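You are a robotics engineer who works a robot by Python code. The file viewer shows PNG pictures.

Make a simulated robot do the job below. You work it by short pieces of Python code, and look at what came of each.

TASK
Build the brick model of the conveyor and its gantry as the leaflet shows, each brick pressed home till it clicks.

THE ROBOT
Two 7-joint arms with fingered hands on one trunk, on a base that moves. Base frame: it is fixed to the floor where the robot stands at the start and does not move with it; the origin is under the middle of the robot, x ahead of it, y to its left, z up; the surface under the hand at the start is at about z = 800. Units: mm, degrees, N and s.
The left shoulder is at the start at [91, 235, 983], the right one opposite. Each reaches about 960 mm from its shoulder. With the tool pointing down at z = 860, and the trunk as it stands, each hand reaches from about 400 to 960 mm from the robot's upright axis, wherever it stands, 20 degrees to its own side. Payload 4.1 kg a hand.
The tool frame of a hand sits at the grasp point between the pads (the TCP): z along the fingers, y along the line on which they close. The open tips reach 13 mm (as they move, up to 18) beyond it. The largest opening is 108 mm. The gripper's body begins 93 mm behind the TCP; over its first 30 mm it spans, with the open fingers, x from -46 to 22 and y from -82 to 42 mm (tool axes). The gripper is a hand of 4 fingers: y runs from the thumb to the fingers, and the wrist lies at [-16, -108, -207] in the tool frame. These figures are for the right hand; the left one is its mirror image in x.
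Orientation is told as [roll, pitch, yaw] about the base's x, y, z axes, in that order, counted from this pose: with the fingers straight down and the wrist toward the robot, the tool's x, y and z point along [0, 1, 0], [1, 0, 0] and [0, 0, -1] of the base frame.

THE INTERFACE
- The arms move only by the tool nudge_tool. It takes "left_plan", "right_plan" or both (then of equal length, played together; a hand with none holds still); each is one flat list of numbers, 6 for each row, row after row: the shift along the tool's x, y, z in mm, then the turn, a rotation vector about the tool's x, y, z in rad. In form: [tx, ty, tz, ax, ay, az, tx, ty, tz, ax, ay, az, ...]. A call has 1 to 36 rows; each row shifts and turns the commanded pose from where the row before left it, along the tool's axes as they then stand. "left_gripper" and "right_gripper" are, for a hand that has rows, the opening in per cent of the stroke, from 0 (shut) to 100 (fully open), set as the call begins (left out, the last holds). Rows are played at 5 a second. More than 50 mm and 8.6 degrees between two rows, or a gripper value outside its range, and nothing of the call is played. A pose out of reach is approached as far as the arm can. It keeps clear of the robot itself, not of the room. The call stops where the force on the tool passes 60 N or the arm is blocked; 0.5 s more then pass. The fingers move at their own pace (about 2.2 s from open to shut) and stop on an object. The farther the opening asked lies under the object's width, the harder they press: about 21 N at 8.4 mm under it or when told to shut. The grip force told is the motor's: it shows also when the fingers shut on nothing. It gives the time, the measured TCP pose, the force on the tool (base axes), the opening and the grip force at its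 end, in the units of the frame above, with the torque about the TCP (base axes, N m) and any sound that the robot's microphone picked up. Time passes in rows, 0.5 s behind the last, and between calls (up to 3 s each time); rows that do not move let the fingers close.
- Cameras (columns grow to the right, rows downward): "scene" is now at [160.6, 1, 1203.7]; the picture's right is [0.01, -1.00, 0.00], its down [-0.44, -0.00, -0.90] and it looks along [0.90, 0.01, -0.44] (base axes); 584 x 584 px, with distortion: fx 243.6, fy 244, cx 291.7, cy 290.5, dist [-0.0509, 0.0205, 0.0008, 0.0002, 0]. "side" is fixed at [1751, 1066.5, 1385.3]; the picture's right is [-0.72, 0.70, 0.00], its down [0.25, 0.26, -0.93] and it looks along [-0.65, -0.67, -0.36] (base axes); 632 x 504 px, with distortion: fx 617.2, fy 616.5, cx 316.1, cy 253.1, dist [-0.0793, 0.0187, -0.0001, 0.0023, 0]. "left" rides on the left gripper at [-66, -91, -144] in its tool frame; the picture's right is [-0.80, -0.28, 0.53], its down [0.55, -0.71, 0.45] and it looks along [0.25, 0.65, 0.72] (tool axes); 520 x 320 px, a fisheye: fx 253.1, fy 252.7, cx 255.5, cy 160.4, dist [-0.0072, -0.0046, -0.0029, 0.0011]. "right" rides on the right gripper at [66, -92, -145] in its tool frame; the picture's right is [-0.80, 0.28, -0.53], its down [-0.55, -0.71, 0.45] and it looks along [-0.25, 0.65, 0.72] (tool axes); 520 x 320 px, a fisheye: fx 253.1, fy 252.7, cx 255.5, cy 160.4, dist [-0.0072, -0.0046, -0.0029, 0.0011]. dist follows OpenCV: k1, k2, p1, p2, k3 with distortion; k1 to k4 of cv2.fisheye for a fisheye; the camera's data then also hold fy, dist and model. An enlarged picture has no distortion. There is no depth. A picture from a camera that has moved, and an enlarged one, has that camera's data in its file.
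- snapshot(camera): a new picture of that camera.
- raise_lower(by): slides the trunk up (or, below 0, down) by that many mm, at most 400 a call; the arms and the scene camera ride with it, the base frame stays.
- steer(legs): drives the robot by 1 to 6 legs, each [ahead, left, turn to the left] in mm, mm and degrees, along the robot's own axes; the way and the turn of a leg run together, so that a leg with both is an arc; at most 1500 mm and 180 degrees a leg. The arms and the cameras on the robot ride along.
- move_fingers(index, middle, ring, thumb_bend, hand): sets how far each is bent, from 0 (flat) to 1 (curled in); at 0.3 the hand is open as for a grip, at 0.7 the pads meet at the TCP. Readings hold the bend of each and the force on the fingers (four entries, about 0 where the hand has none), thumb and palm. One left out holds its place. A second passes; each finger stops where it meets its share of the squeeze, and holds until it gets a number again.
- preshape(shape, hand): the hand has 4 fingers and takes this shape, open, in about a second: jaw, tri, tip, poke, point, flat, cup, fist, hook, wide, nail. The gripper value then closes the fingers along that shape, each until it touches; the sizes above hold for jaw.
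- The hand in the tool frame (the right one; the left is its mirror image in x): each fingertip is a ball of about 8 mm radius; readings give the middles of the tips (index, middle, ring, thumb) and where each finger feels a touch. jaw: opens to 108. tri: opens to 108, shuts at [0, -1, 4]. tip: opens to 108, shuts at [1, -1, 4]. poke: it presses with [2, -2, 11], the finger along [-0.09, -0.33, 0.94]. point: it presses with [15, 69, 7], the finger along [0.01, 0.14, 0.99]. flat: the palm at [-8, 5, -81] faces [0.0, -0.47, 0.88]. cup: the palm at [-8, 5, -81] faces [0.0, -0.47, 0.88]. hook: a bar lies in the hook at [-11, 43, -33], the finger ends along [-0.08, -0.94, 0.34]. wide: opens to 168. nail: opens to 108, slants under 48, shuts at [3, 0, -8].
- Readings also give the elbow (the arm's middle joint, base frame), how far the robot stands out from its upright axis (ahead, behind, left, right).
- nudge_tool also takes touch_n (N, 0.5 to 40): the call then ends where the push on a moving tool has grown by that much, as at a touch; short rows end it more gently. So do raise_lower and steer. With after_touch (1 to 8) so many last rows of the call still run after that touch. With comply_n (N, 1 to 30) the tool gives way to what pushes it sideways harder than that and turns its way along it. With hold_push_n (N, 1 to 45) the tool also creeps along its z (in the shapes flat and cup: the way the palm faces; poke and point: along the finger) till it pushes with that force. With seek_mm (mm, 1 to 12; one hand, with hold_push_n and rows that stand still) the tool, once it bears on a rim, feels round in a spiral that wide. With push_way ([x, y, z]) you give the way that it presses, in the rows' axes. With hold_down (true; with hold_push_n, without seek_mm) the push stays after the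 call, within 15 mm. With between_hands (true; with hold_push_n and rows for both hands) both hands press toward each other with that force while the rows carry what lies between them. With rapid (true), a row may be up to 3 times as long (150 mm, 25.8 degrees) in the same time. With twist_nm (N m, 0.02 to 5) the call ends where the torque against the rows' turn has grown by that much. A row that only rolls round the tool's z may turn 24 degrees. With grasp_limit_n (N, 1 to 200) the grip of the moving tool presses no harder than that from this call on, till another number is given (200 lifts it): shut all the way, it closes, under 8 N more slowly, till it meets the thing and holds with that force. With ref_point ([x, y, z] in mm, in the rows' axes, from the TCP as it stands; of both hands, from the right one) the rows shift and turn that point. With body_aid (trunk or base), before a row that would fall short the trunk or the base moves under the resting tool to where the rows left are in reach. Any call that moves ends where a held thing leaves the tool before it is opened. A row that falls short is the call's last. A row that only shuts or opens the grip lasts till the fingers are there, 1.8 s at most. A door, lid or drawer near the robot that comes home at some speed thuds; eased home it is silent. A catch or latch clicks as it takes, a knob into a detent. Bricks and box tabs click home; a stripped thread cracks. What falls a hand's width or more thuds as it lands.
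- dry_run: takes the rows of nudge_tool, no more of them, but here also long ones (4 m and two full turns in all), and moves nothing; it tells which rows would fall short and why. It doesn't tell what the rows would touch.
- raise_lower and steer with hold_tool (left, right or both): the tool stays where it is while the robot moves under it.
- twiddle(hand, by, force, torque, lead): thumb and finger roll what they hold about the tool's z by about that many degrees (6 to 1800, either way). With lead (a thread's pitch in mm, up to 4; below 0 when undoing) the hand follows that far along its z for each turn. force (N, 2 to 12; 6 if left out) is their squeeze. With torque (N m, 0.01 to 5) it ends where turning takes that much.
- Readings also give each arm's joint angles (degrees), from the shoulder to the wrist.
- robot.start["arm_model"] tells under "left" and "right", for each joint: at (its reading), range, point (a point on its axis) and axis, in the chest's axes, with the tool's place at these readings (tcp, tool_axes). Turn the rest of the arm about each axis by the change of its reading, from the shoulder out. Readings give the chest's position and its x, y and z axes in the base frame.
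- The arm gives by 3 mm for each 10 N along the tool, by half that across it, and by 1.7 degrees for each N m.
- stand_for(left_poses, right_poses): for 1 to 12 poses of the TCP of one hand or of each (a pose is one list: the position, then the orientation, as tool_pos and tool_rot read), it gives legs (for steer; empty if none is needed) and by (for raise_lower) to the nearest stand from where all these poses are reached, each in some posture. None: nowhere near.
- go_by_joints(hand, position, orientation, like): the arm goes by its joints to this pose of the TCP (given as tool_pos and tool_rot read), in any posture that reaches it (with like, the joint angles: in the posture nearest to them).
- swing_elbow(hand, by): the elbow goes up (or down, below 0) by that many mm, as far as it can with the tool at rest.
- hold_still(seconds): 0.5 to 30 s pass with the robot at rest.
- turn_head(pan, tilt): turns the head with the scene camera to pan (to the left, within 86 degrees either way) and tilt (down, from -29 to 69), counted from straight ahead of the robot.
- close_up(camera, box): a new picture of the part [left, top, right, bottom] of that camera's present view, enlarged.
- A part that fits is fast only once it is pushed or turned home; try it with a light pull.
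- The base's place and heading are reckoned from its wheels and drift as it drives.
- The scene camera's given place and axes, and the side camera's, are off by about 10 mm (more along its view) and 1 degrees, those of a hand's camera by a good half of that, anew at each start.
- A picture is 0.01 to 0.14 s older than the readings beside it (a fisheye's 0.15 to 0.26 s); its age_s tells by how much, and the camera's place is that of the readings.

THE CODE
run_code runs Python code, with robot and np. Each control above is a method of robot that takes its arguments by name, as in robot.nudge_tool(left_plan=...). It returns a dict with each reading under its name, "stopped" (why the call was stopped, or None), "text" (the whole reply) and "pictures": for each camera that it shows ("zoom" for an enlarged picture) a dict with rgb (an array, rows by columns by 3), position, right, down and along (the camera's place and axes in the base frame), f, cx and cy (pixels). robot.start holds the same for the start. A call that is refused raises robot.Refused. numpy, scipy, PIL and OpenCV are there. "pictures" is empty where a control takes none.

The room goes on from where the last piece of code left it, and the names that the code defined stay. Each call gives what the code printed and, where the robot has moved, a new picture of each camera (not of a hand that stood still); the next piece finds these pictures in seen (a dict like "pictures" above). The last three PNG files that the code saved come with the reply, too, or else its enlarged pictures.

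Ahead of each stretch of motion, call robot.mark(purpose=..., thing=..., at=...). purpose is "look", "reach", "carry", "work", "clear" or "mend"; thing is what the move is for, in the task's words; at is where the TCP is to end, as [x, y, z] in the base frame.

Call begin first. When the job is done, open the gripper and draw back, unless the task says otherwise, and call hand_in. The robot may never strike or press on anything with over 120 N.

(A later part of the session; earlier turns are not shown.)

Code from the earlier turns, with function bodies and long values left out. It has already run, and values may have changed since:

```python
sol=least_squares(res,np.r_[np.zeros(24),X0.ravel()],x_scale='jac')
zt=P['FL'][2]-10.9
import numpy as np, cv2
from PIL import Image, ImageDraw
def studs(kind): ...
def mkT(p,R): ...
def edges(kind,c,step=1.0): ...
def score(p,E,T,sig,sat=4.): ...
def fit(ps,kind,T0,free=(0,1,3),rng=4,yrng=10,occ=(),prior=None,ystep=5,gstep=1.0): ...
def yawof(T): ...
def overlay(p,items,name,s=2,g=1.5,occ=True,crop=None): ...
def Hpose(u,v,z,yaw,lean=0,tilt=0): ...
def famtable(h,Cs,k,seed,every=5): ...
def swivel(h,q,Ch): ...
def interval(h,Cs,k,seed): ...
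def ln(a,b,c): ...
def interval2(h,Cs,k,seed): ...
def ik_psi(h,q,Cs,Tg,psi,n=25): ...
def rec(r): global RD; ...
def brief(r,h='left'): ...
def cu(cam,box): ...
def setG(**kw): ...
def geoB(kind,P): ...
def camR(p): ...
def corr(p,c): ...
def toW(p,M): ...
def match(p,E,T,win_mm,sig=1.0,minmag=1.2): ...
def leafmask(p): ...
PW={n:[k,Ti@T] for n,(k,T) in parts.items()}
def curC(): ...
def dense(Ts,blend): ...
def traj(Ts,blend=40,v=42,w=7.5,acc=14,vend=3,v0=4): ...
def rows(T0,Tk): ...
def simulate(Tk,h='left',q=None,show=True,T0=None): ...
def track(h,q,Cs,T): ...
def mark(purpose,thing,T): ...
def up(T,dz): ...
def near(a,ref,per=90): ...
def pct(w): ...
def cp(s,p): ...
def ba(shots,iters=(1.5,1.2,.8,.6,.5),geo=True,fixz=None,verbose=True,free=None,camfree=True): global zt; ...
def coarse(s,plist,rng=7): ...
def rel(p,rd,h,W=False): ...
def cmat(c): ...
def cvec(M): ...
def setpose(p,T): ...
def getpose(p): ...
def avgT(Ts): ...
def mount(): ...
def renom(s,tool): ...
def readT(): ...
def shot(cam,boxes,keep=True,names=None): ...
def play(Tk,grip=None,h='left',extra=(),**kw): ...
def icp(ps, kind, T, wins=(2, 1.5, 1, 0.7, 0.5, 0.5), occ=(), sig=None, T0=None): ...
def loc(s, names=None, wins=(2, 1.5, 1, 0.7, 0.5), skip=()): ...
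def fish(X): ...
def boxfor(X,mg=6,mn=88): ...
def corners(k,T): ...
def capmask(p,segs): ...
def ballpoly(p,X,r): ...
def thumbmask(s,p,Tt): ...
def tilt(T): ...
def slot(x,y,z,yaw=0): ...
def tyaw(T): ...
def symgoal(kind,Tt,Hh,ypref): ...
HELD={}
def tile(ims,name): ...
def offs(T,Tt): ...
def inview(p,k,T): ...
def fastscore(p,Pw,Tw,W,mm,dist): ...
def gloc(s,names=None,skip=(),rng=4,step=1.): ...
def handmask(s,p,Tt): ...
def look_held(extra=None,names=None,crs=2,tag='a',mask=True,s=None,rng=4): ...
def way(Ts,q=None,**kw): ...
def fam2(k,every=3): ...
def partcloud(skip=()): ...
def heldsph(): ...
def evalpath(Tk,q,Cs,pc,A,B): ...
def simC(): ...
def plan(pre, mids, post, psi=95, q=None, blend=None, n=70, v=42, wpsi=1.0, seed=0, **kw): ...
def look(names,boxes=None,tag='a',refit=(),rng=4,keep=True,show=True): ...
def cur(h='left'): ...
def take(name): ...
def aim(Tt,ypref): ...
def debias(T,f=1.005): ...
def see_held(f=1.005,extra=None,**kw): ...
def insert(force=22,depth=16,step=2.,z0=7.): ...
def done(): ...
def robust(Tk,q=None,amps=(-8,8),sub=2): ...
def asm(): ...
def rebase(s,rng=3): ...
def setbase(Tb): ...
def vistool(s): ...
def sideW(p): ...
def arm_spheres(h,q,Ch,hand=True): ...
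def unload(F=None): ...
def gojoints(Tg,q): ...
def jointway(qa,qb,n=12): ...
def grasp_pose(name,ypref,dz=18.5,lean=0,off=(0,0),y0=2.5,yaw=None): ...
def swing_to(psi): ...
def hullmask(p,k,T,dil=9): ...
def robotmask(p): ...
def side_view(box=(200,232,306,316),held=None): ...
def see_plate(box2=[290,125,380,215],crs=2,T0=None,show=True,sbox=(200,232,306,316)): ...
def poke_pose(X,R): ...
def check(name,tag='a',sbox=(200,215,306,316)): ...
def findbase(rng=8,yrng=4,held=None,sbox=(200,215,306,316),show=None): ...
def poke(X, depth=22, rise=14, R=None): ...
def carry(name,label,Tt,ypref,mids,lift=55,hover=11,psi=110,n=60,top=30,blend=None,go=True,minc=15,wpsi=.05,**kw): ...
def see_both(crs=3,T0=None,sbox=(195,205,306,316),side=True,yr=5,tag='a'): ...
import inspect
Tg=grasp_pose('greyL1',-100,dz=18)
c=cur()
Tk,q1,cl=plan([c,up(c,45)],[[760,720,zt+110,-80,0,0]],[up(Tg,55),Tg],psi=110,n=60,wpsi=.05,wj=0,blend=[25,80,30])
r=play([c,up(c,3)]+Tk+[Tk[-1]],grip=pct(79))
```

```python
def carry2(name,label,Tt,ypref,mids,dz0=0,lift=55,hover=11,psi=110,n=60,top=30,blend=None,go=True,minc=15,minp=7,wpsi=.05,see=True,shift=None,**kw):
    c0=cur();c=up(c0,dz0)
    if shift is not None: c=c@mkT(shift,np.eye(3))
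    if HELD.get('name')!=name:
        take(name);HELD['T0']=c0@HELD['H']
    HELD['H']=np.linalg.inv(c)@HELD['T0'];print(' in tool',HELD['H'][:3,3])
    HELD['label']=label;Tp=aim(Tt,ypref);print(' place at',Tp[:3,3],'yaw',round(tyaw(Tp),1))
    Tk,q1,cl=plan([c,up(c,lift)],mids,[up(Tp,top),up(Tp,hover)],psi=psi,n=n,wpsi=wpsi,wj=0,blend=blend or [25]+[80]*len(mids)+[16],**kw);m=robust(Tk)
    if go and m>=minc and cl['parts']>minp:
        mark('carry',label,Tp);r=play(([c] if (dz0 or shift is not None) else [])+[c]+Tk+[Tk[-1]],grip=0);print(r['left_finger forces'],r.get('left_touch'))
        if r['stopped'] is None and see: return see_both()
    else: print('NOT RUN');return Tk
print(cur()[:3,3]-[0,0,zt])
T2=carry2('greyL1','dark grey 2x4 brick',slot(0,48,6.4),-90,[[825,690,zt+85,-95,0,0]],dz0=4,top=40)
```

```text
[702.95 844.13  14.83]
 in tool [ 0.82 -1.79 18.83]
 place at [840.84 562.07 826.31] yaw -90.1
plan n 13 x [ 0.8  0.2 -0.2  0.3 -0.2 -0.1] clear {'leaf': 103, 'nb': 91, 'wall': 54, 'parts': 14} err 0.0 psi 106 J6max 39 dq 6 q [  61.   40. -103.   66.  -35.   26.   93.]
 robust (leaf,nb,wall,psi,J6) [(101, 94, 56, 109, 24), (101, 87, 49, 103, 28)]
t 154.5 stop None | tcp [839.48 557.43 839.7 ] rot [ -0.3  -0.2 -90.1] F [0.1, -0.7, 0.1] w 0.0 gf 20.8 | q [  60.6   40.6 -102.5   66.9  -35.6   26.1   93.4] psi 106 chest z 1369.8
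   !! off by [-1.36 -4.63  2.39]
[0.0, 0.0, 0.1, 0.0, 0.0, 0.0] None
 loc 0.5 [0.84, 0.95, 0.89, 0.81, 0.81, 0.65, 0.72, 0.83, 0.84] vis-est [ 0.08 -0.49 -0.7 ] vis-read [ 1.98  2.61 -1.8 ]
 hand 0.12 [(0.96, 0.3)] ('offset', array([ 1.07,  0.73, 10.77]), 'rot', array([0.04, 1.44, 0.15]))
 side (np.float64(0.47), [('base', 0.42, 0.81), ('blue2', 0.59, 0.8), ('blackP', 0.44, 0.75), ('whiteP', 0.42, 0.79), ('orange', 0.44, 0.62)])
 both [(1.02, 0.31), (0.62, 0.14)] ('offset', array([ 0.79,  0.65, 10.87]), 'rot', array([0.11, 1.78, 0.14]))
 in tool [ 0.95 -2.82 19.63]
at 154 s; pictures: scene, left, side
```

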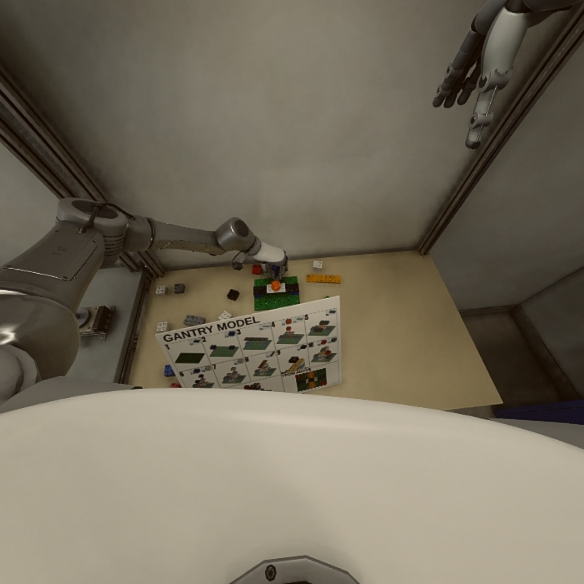

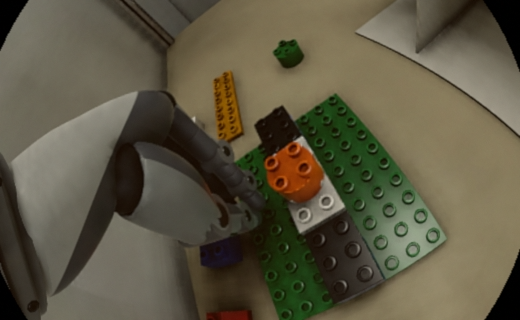

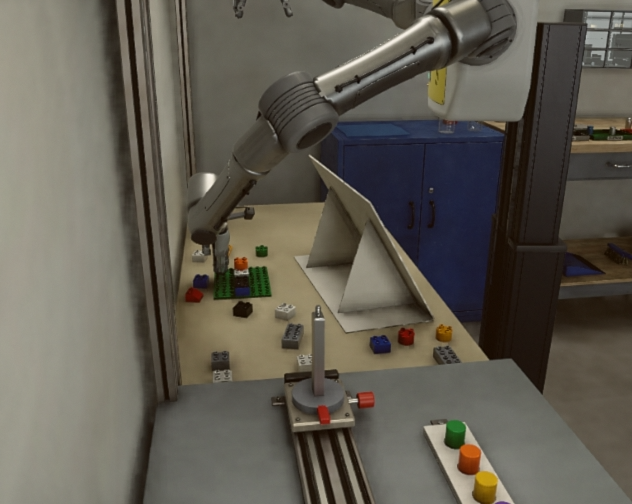

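```python
print(RD['left_fingertips'],RD['left_bend'])
PW['greyL1']=('b24',HELD['T0'].copy());HELD.clear()
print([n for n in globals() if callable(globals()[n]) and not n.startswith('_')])
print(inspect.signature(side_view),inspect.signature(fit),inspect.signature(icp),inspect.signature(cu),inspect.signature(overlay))
sv=side_view((250,290,330,370))
k,T=PW['greyL1'];T1,sc=fit([sv],k,T,rng=8,yrng=8);print(sc,offs(T1,T));T2,s2,sd=icp([sv],k,T1,wins=(1,.7,.5),free=(0,1,5)) if 'free' in inspect.signature(icp).parameters else icp([sv],k,T1,wins=(1,.7,.5));print(s2,offs(T2,T))
tile([overlay(sv,[(k,T)],None,s=1.3,g=2),overlay(sv,[(k,T2)],None,s=1.3,g=2)],'a.png')
```

```text
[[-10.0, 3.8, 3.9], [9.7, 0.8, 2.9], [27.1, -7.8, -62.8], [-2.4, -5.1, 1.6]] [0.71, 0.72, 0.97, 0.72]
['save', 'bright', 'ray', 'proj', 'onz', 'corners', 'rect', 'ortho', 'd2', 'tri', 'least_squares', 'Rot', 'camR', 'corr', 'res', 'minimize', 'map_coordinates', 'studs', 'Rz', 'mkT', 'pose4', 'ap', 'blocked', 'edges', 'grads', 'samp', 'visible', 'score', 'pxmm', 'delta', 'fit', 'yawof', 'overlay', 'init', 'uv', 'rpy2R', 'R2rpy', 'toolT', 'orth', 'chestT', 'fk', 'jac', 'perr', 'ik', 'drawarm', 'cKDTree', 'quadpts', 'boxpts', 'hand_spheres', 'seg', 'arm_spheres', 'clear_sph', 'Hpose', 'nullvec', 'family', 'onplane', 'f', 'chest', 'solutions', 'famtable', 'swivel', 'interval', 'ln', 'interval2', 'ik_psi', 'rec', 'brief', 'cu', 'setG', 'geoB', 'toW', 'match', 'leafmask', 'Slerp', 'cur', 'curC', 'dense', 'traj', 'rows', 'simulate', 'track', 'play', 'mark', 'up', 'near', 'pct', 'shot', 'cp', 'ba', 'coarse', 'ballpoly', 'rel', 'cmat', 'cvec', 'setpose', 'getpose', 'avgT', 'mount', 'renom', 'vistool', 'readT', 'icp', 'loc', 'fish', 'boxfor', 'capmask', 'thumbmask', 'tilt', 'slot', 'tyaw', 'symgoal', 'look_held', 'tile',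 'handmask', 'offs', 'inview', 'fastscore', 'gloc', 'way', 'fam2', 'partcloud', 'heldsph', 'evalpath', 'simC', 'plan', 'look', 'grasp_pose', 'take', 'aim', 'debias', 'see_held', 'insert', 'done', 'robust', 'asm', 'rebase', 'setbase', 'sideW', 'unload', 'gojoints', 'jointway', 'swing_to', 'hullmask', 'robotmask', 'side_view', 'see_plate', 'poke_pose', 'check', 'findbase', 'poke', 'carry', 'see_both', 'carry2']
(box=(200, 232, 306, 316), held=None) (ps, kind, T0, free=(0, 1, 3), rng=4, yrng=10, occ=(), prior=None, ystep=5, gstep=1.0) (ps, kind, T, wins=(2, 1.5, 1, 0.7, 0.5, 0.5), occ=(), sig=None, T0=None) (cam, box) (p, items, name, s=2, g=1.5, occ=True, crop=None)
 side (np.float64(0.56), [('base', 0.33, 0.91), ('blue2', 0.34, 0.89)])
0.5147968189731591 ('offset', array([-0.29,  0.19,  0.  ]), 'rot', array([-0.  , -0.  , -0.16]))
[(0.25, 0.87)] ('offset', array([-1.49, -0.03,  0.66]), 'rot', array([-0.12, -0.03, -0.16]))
at 154 s; pictures: a.png
```

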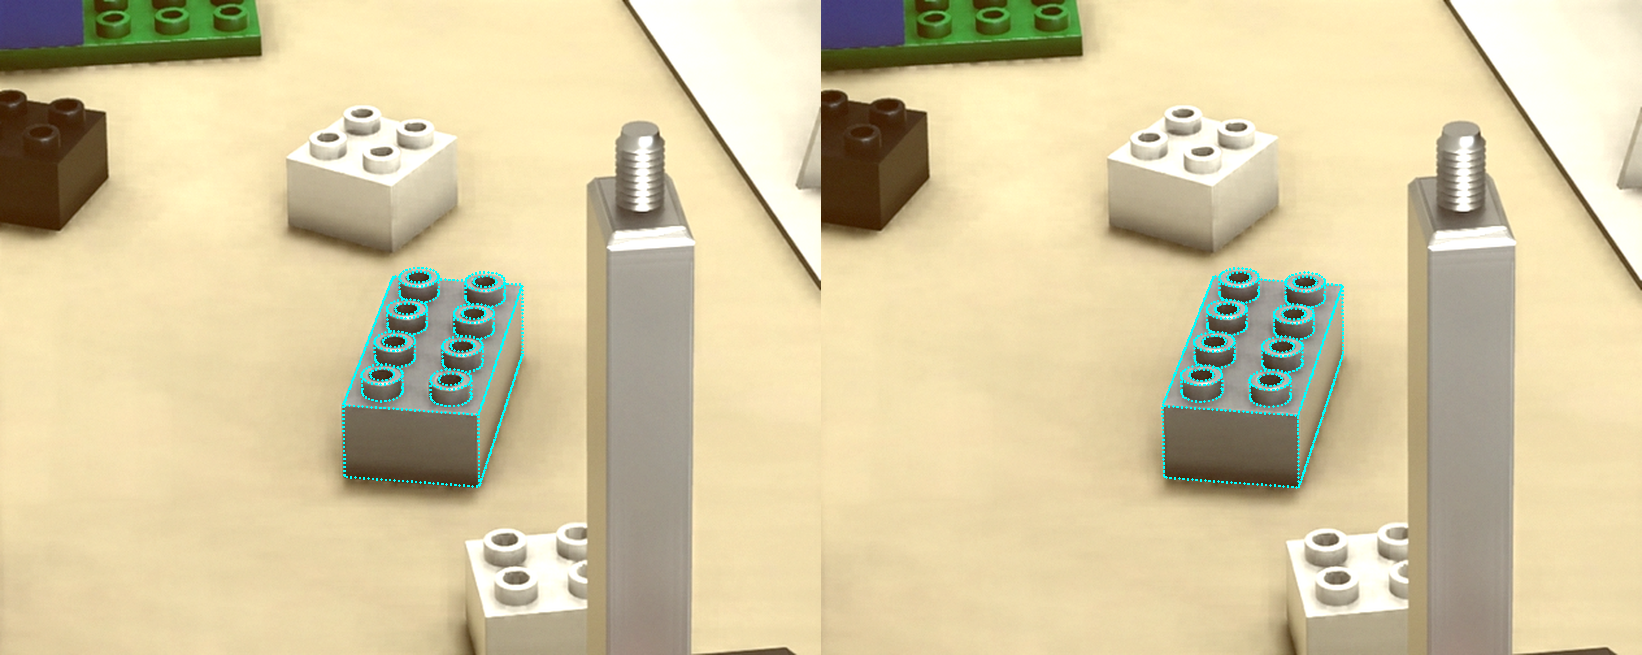

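```python
Tg=grasp_pose('greyL1',-100,dz=18.5);c=cur()
Tk,q1,cl=plan([c,up(c,45)],[[815,700,zt+85,-95,0,0]],[up(Tg,50),Tg],psi=115,n=60,wpsi=.05,wj=0,blend=[25,80,30]);m=robust(Tk)
if m>15 and cl['parts']>7:
    mark('mend','dark grey 2x4 brick',Tg)
    r=play(Tk+[Tk[-1]],grip=pct(78));print(r['left_fingertips'],r.get('left_touch'))
    look(None,boxes=[boxfor(corners(*PW['greyL1'])),boxfor(corners(*PW['white2'])),boxfor(corners(*PW['blue3']))],refit=['greyL1']);print(cur()[:3,3]-[0,0,zt])
```

```text
grasp greyL1 yaw -106.1 width across 64 [703.18 843.35 819.59]
plan n 13 x [ 0.   0.   0.   0.  -0.1 -0.1] clear {'leaf': 100, 'nb': 92, 'wall': 52, 'parts': 14} err 0.0 psi 121 J6max 39 dq 5 q [ 39.  71. -94.  83. -36.  39.  57.]
 robust (leaf,nb,wall,psi,J6) [(100, 94, 56, 123, 37), (100, 91, 47, 119, 40)]
t 157.5 stop None | tcp [700.91 844.07 822.6 ] rot [   0.1   -0.1 -106.2] F [0.2, 0.5, 0.1] w 76.4 gf 0.0 | q [ 39.   71.2 -93.5  83.1 -35.8  38.8  56.6] psi 121 chest z 1369.6
[[-9.2, 46.0, 4.4], [10.0, 45.7, 4.0], [27.3, -8.1, -59.9], [4.9, -46.8, 3.0]] None
Traceback (most recent call last):
  File "code88", line 6, in <module>
    look(None,boxes=[boxfor(corners(*PW['greyL1'])),boxfor(corners(*PW['white2'])),boxfor(corners(*PW['blue3']))],refit=['greyL1']);print(cur()[:3,3]-[0,0,zt])
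    ~~~~^^^^^^^^^^^^^^^^^^^^^^^^^^^^^^^^^^^^^^^^^^^^^^^^^^^^^^^^^^^^^^^^^^^^^^^^^^^^^^^^^^^^^^^^^^^^^^^^^^^^^^^^^^^^^^^^^^^^^^^^^^^
TypeError: 'tuple' object does not support item assignment
at 158 s; pictures: scene, left, side, 275_zoom.png, 276_zoom.png, 277_zoom.png
```

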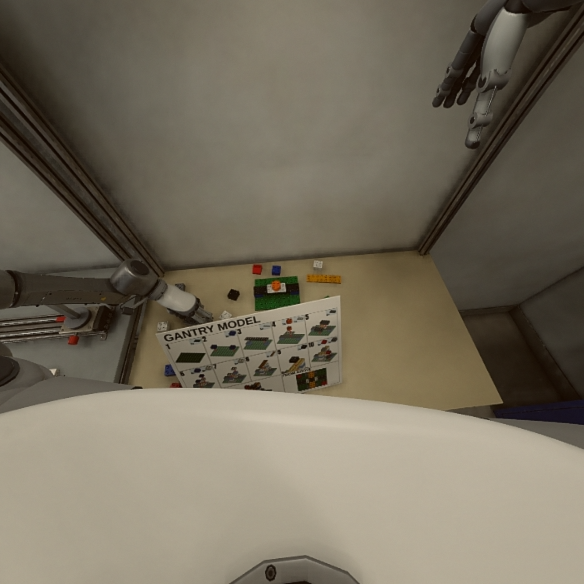

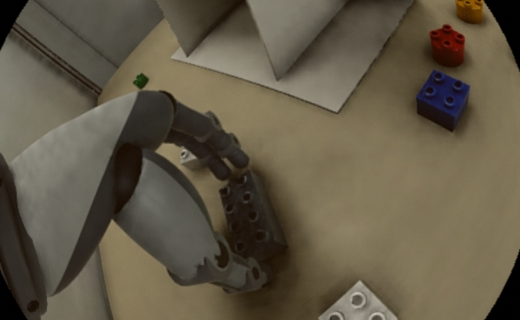

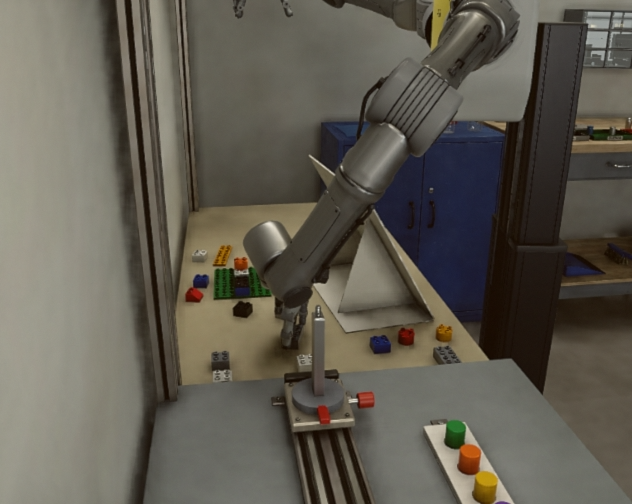

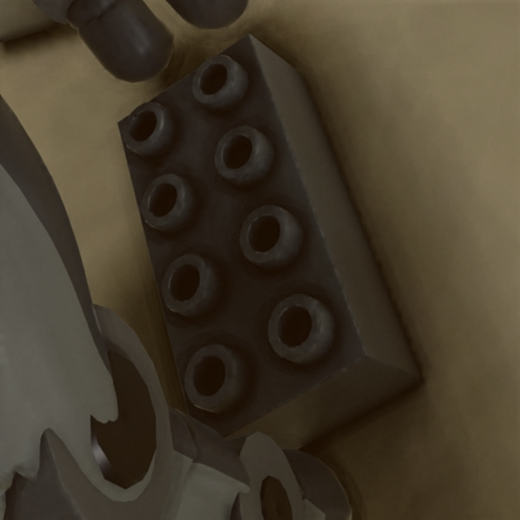

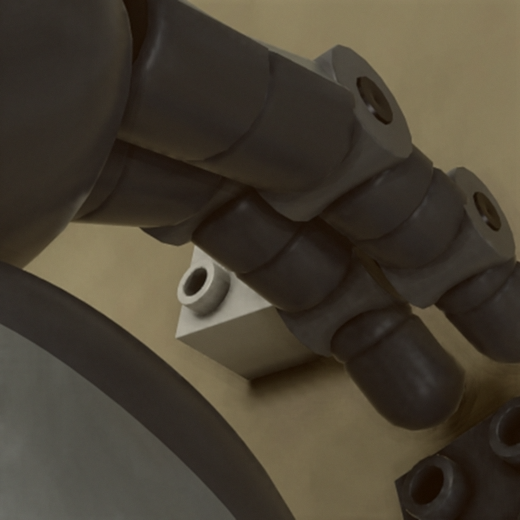

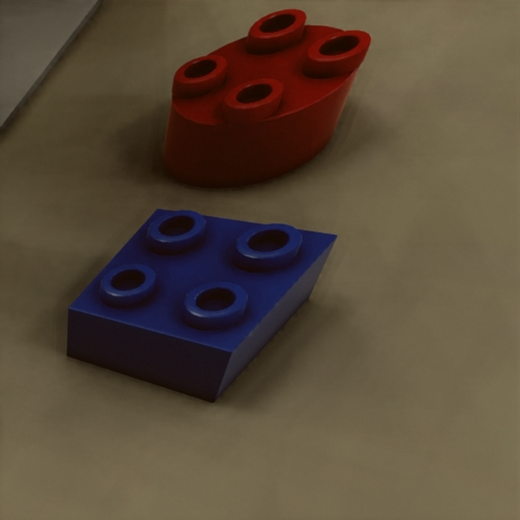

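```python
PW['greyL1']=list(PW['greyL1'])
look(None,boxes=[boxfor(corners(*PW['greyL1'])),boxfor(corners(*PW['white2'])),boxfor(corners(*PW['blue3']))],refit=['greyL1'],show=False);print(cur()[:3,3]-[0,0,zt]);print((np.linalg.inv(cur())@PW['greyL1'][1])[:3,3])
```

```text
refit greyL1 [ 0.04 -0.02] -0.14 [(0.88, 0.84), (0.8, 0.87)]
 loc (np.float64(0.49), [('greyL1', 0.75, 0.79), ('white2', 0.32, 0.9), ('greyL1', 0.9, 0.88), ('blue3', 0.47, 0.91), ('red', 0.41, 0.81)]) vis-est [0.37 1.73 1.21] vis-read [ 2.64  1.   -1.8 ]
[703.56 845.08  19.71]
[ 0.46 -0.72 19.72]
at 158 s; pictures: 279_zoom.png, 280_zoom.png, 281_zoom.png
```

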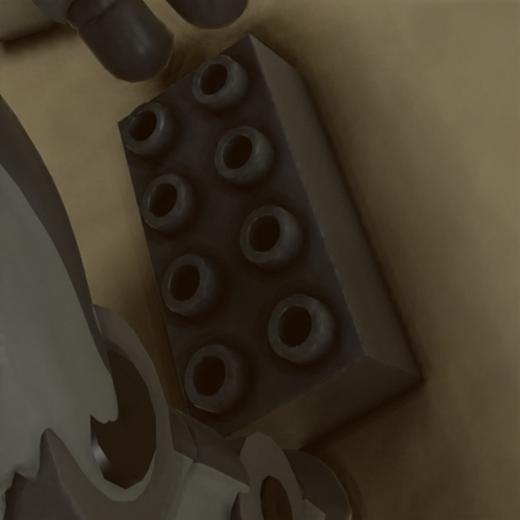

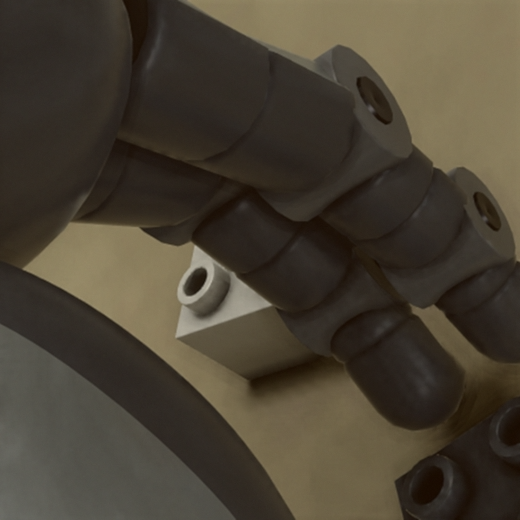

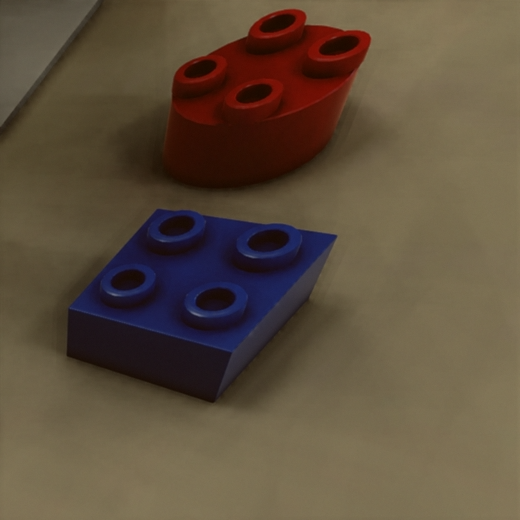

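```python
c=up(cur(),-2);mark('reach','dark grey 2x4 brick',c)
r=play([c]*5,grip=0);print(r['left_fingertips'],r.get('left_touch'),r['left_finger forces'])
if r['left_grip_width']>50:
    T2=carry2('greyL1','dark grey 2x4 brick',slot(0,48,6.4),-90,[[825,690,zt+85,-95,0,0]],top=40)
```

```text
t 159.0 stop None | tcp [700.63 843.26 820.4 ] rot [   0.2    0.  -106.2] F [0.5, 0.0, 1.1] w 56.9 gf 20.9 | q [ 38.9  71.  -93.5  82.8 -35.8  38.7  56.4] psi 121 chest z 1369.6
[[-9.4, 37.5, 4.2], [8.2, 36.9, 4.7], [27.4, -6.7, -64.5], [4.2, -36.9, 3.3]] [[-10.3, 31.5, 4.4], [8.9, 32.0, 3.6], None, [3.5, -32.4, 3.4]] [9.6, 9.5, 0.0, 0.1, 19.1, 0.0]
 in tool [ 0.46 -0.72 17.72]
 place at [841.12 563.15 825.2 ] yaw -90.0
plan n 13 x [ 0.7  0.1 -0.1  0.4 -0.2 -0.1] clear {'leaf': 104, 'nb': 92, 'wall': 54, 'parts': 14} err 0.0 psi 105 J6max 39 dq 6 q [  60.   41. -102.   67.  -36.   26.   94.]
 robust (leaf,nb,wall,psi,J6) [(102, 95, 58, 109, 24), (102, 88, 49, 102, 28)]
t 163.2 stop None | tcp [839.17 559.78 837.5 ] rot [  0.2   0.  -90.3] F [0.0, -0.5, -0.7] w 54.2 gf 20.9 | q [  60.8   40.7 -103.1   67.1  -35.1   25.5   92.8] psi 106 chest z 1369.7
[10.6, 10.1, 0.0, 0.1, 20.6, 0.0] [[-9.9, 32.4, 3.9], [8.7, 31.6, 4.1], None, [3.9, -31.7, 2.0]]
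 loc 0.49 [0.7, 0.95, 0.92, 0.8, 0.89, 0.58, 0.71, 0.83, 0.84] vis-est [ 0.53 -1.5   0.41] vis-read [ 2.48  1.87 -0.89]
 hand 0.52 [(0.47, 0.9)] ('offset', array([ 2.27,  0.05, 11.45]), 'rot', array([ 0.31,  0.08, -1.  ]))
 side (np.float64(0.46), [('base', 0.42, 0.79), ('blue2', 0.59, 0.82), ('blackP', 0.41, 0.76), ('whiteP', 0.38, 0.8), ('orange', 0.45, 0.64)])
 both [(0.48, 0.9), (0.32, 0.67)] ('offset', array([ 1.98, -0.18, 11.94]), 'rot', array([ 0.3 ,  0.09, -0.99]))
 in tool [-0.07  0.06 17.68]
at 163 s; pictures: scene, left, side
```

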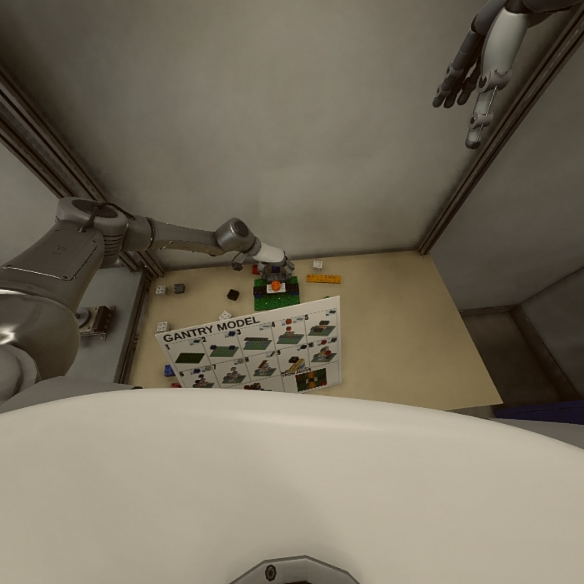

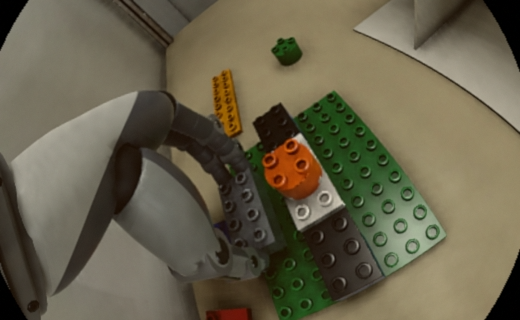

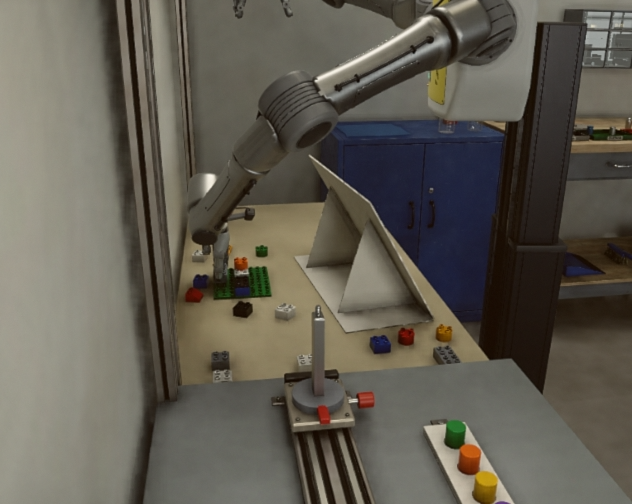

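```python
r=insert(25)
T2=see_both(tag='b')
import os;print(os.getcwd(),[ (f,os.path.getmtime(f)) for f in ('a.png','b.png') if os.path.exists(f)])
```

```text
t 166.3 stop None | tcp [838.67 560.66 822.2 ] rot [ -0.2  -0.4 -89.1] F [-0.9, 2.1, 23.2] w 54.8 gf 21.3 | q [  58.5   39.3 -101.9   64.1  -34.    25.9   91. ] psi 105 chest z 1370.2
   !! off by [-3.03 -3.28 11.54]
 loc 0.49 [0.71, 0.72, 0.93, 0.91, 0.81, 0.75, 0.58, 0.71, 0.75, 0.86] vis-est [ 0.41 -0.31  0.17] vis-read [ 2.31  2.79 -0.93]
 hand 0.51 [(0.52, 0.91)] ('offset', array([ 0.02, -0.87,  3.55]), 'rot', array([ 0.38,  0.01, -0.04]))
 side (np.float64(0.46), [('base', 0.41, 0.8), ('blue2', 0.57, 0.81), ('blackP', 0.43, 0.77), ('whiteP', 0.39, 0.81), ('orange', 0.47, 0.63)])
 both [(0.52, 0.91), (0.52, 0.82)] ('offset', array([-0.27, -1.07,  4.  ]), 'rot', array([ 0.41,  0.05, -0.02]))
 in tool [-0.23 -0.46 10.24]
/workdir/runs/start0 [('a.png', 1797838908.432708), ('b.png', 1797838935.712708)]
at 166 s; pictures: scene, left, side
```

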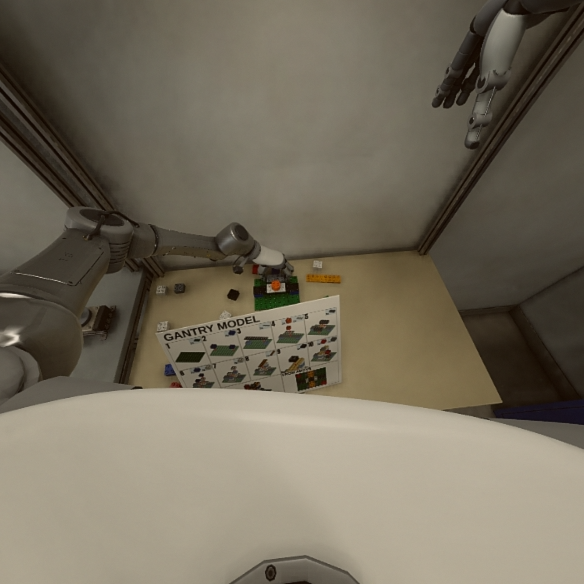

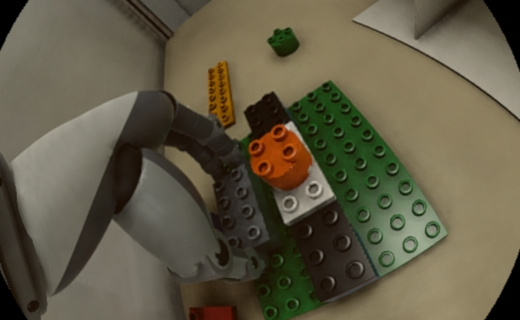

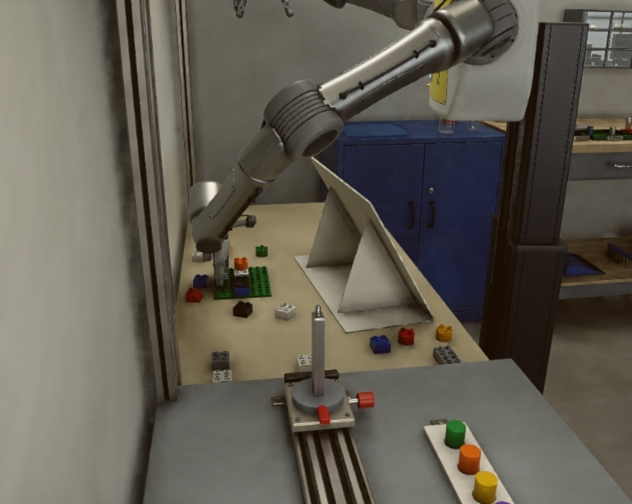

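View /workdir/runs/start0/b.png

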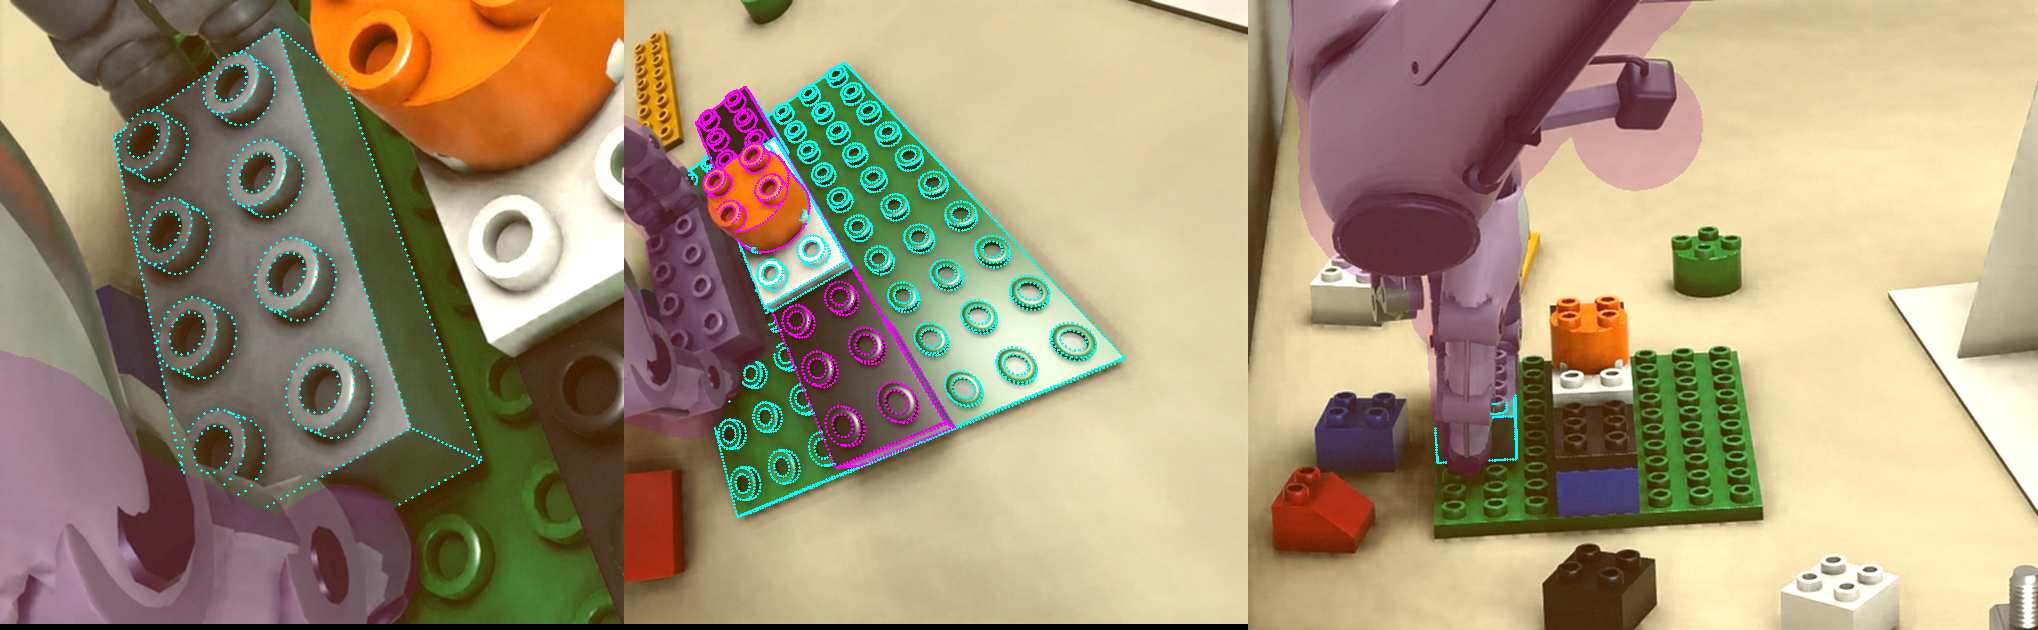

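```python
G=HELD['goal'];print(T2[:3,3]-G[:3,3],HELD['both'][:3,3]-G[:3,3],yawof(G));print(RD['left_fingertips'],RD['left_touch'],RD['left_finger forces'],RD['left_ft_torque'])
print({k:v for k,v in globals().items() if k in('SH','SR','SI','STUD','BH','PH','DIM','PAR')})
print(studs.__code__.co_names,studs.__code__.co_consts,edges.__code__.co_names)
p=cu('side',[205,262,255,302]);Image.fromarray(np.clip((p['rgb']/255.)**.55*255,0,255).astype(np.uint8)).resize((1260,1008),Image.BICUBIC).save('c.png')
```

```text
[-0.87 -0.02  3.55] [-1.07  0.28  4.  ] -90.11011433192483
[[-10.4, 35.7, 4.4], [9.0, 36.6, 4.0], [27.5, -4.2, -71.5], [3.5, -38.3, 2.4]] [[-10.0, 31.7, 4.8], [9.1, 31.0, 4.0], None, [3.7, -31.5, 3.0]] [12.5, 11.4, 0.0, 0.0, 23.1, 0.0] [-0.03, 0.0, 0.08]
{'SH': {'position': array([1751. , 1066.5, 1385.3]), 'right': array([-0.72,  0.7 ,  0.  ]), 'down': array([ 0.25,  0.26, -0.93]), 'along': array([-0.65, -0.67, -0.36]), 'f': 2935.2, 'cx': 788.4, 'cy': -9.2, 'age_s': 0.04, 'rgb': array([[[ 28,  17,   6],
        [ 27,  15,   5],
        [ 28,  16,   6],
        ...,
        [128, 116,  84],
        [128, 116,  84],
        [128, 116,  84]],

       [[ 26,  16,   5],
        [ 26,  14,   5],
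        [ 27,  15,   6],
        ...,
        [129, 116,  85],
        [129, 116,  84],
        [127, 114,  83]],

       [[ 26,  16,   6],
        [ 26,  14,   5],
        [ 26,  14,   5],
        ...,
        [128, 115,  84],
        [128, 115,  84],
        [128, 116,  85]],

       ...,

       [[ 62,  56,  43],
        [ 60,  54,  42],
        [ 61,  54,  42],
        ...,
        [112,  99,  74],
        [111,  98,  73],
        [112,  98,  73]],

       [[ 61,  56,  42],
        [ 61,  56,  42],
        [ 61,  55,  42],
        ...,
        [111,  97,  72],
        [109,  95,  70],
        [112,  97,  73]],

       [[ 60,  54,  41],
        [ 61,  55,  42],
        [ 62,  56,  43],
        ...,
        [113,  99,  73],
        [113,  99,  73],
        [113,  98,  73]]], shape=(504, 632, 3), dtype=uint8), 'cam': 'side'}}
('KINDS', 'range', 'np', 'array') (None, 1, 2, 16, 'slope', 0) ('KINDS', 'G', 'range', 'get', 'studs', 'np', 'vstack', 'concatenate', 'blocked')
at 166 s; pictures: c.png
```

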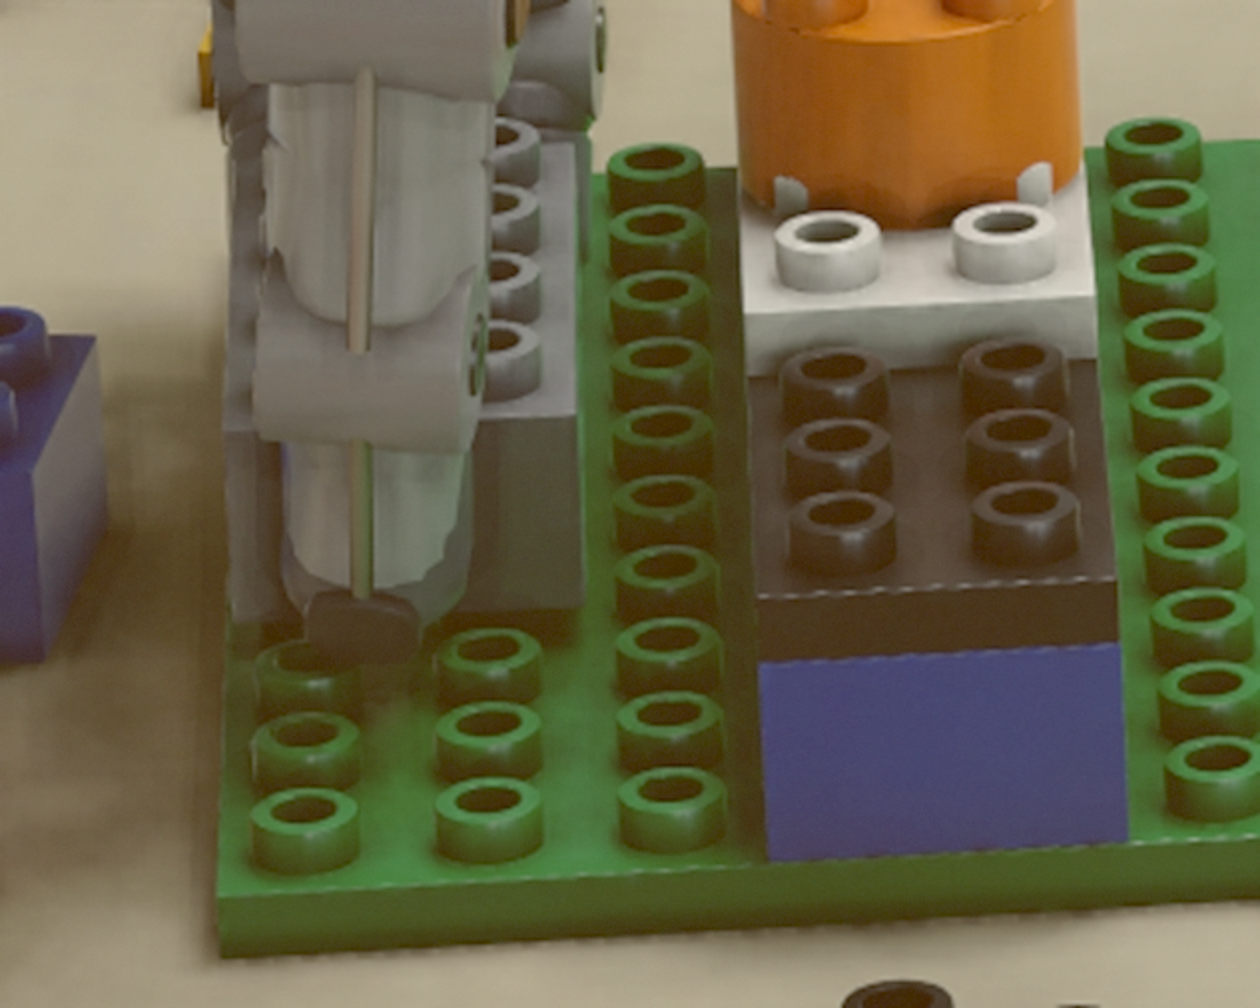

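```python
import dis,io
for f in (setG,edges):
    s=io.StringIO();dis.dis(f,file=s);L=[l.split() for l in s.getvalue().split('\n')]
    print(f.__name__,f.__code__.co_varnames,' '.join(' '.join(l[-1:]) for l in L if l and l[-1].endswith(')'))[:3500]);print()
for k,v in list(globals().items()):
    if k.startswith('_'): continue
    try:
        if isinstance(v,(np.ndarray,list,tuple)) and np.size(v)<60 and np.any(np.abs(np.array(v,float)-18.75886445)<1e-4): print(k,v)
    except Exception as e: pass
    if isinstance(v,dict) and any(isinstance(x,(float,np.floating)) for x in v.values()) and len(v)<14: print(k,{a:b for a,b in v.items() if isinstance(b,(float,np.floating,int))})
```

```text
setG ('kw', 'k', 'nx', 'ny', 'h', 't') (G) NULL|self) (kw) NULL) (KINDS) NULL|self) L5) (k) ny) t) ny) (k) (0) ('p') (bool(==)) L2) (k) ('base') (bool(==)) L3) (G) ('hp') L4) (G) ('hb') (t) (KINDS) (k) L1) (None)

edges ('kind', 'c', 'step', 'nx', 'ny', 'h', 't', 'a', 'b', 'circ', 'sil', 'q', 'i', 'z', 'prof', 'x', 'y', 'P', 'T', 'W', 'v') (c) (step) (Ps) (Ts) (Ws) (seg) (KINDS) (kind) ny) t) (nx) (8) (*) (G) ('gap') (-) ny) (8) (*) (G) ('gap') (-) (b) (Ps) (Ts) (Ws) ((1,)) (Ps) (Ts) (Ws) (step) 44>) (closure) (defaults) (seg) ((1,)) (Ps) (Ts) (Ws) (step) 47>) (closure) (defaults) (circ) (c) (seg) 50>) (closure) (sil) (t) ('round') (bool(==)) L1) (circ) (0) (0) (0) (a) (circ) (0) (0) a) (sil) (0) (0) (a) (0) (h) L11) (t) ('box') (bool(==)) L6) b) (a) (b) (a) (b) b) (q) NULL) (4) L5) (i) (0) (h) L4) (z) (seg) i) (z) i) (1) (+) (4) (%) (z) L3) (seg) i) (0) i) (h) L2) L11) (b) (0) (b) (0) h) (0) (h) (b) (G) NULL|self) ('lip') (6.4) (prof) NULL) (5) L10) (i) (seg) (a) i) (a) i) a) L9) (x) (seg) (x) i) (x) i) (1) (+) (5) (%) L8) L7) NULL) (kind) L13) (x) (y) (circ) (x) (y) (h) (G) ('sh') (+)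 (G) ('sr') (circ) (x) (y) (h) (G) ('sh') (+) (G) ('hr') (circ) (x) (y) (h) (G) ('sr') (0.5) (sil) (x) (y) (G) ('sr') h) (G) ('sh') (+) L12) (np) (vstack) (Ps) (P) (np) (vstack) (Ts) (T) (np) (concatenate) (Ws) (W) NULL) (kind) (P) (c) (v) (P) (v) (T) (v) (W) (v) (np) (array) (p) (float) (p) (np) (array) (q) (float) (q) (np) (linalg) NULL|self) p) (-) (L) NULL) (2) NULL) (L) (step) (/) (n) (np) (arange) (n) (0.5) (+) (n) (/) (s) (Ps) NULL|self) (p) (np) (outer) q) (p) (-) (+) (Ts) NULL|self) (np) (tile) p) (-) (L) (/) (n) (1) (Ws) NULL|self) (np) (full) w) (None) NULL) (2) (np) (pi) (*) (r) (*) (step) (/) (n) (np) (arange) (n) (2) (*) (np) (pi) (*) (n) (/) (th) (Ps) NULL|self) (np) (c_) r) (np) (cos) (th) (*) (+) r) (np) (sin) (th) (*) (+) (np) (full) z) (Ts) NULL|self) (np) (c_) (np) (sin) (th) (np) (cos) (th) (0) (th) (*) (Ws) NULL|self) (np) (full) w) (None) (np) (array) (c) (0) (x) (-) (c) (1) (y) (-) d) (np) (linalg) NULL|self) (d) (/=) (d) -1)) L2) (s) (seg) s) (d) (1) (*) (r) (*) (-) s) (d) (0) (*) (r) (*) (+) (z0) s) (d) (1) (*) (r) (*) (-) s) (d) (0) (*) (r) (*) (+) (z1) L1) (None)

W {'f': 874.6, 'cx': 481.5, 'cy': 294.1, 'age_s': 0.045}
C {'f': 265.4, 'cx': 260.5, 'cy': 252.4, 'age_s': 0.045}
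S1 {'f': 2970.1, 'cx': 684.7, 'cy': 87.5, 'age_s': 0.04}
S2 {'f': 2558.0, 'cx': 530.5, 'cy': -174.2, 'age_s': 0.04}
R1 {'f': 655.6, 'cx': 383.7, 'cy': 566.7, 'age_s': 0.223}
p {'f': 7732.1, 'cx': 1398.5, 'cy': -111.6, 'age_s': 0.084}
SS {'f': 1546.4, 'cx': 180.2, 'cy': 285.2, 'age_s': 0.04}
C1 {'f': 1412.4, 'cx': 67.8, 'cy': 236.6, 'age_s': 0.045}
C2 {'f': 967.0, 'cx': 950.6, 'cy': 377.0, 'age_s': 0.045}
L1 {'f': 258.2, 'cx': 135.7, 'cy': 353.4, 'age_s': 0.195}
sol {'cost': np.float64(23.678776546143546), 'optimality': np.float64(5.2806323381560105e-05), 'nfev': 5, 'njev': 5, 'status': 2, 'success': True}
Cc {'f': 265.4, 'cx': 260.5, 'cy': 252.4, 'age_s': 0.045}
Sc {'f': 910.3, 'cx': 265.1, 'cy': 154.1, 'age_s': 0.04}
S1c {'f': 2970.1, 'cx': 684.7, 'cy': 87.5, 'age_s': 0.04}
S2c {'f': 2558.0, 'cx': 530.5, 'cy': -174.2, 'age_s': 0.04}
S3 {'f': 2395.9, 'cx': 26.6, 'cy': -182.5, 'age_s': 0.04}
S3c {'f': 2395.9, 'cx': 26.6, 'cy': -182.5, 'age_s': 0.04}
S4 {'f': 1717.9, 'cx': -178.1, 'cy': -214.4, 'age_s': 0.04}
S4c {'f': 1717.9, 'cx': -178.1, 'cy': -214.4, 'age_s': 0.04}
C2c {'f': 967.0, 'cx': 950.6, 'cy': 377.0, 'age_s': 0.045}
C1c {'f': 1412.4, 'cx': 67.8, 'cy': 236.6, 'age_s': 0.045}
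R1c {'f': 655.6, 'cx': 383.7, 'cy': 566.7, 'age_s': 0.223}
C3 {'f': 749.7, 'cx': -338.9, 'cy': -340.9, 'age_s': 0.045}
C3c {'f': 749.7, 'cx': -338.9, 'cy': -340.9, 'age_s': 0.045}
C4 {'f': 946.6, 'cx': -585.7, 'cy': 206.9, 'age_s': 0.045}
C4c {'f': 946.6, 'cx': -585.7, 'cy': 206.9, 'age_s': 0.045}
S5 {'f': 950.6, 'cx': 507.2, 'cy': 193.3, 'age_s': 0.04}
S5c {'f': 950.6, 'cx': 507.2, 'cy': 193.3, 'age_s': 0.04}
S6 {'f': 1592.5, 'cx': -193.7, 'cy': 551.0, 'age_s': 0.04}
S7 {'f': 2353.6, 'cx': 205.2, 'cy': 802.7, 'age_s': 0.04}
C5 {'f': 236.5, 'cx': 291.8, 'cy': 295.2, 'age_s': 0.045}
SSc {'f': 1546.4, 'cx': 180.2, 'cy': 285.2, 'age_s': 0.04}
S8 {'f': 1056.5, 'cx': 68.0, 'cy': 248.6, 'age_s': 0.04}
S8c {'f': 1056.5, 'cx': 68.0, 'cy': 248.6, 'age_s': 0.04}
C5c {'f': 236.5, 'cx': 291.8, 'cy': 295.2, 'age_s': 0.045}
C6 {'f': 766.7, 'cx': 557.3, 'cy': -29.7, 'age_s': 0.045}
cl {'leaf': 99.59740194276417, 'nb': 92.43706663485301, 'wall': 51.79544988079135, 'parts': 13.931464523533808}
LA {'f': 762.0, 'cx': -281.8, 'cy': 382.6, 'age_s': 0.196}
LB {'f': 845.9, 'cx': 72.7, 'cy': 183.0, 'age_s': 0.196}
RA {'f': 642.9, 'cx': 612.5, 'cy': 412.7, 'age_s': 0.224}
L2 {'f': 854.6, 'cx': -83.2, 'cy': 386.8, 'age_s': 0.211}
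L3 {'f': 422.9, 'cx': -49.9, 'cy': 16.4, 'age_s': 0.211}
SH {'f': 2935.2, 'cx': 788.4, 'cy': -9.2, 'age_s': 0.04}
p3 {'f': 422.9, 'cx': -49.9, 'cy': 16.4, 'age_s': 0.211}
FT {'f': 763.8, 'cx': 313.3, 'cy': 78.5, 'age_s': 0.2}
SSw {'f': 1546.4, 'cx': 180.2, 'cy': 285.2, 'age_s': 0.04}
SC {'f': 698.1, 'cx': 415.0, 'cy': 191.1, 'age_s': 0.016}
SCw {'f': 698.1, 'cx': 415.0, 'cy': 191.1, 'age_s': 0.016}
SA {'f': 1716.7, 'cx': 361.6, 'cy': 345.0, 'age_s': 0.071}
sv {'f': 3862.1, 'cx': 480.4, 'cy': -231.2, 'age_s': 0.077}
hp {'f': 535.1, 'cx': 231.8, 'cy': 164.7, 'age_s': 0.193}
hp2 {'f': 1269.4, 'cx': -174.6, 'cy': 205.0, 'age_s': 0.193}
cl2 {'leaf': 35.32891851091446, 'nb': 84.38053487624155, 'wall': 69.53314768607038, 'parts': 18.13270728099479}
at 166 s; pictures: none, as the robot has not moved
```

```python
import gc
print([o for o in gc.get_objects() if type(o) is dict and 'sh' in o and 'sr' in o and len(o)<20])
print(sol.x if len(sol.x)<40 else (len(sol.x),sol.x[-12:]))
for k,v in list(globals().items()):
    try:
        x=v.x if hasattr(v,'x') and hasattr(v,'cost') else v
        if isinstance(x,np.ndarray) and x.dtype.kind=='f' and x.size<2000 and np.any(np.abs(x-18.75886445)<1e-3): print(k,x.shape,x.ravel()[-12:])
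    except Exception as e: pass
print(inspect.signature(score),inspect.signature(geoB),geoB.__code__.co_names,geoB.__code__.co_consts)
print([f for f in os.listdir('.') if not f.endswith('.png')][:30])
```

```text
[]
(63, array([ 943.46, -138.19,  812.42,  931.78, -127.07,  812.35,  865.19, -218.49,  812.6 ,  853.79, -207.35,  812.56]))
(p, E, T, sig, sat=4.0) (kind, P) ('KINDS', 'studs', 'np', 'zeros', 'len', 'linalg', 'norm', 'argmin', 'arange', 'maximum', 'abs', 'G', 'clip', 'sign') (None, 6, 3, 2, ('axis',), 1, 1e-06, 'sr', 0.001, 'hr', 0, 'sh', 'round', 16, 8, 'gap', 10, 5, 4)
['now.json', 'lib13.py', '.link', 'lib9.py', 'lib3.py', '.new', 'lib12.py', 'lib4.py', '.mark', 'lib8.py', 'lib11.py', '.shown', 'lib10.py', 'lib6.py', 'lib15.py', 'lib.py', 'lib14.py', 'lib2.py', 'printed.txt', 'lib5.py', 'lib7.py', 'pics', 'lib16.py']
at 166 s; pictures: none, as the robot has not moved
```

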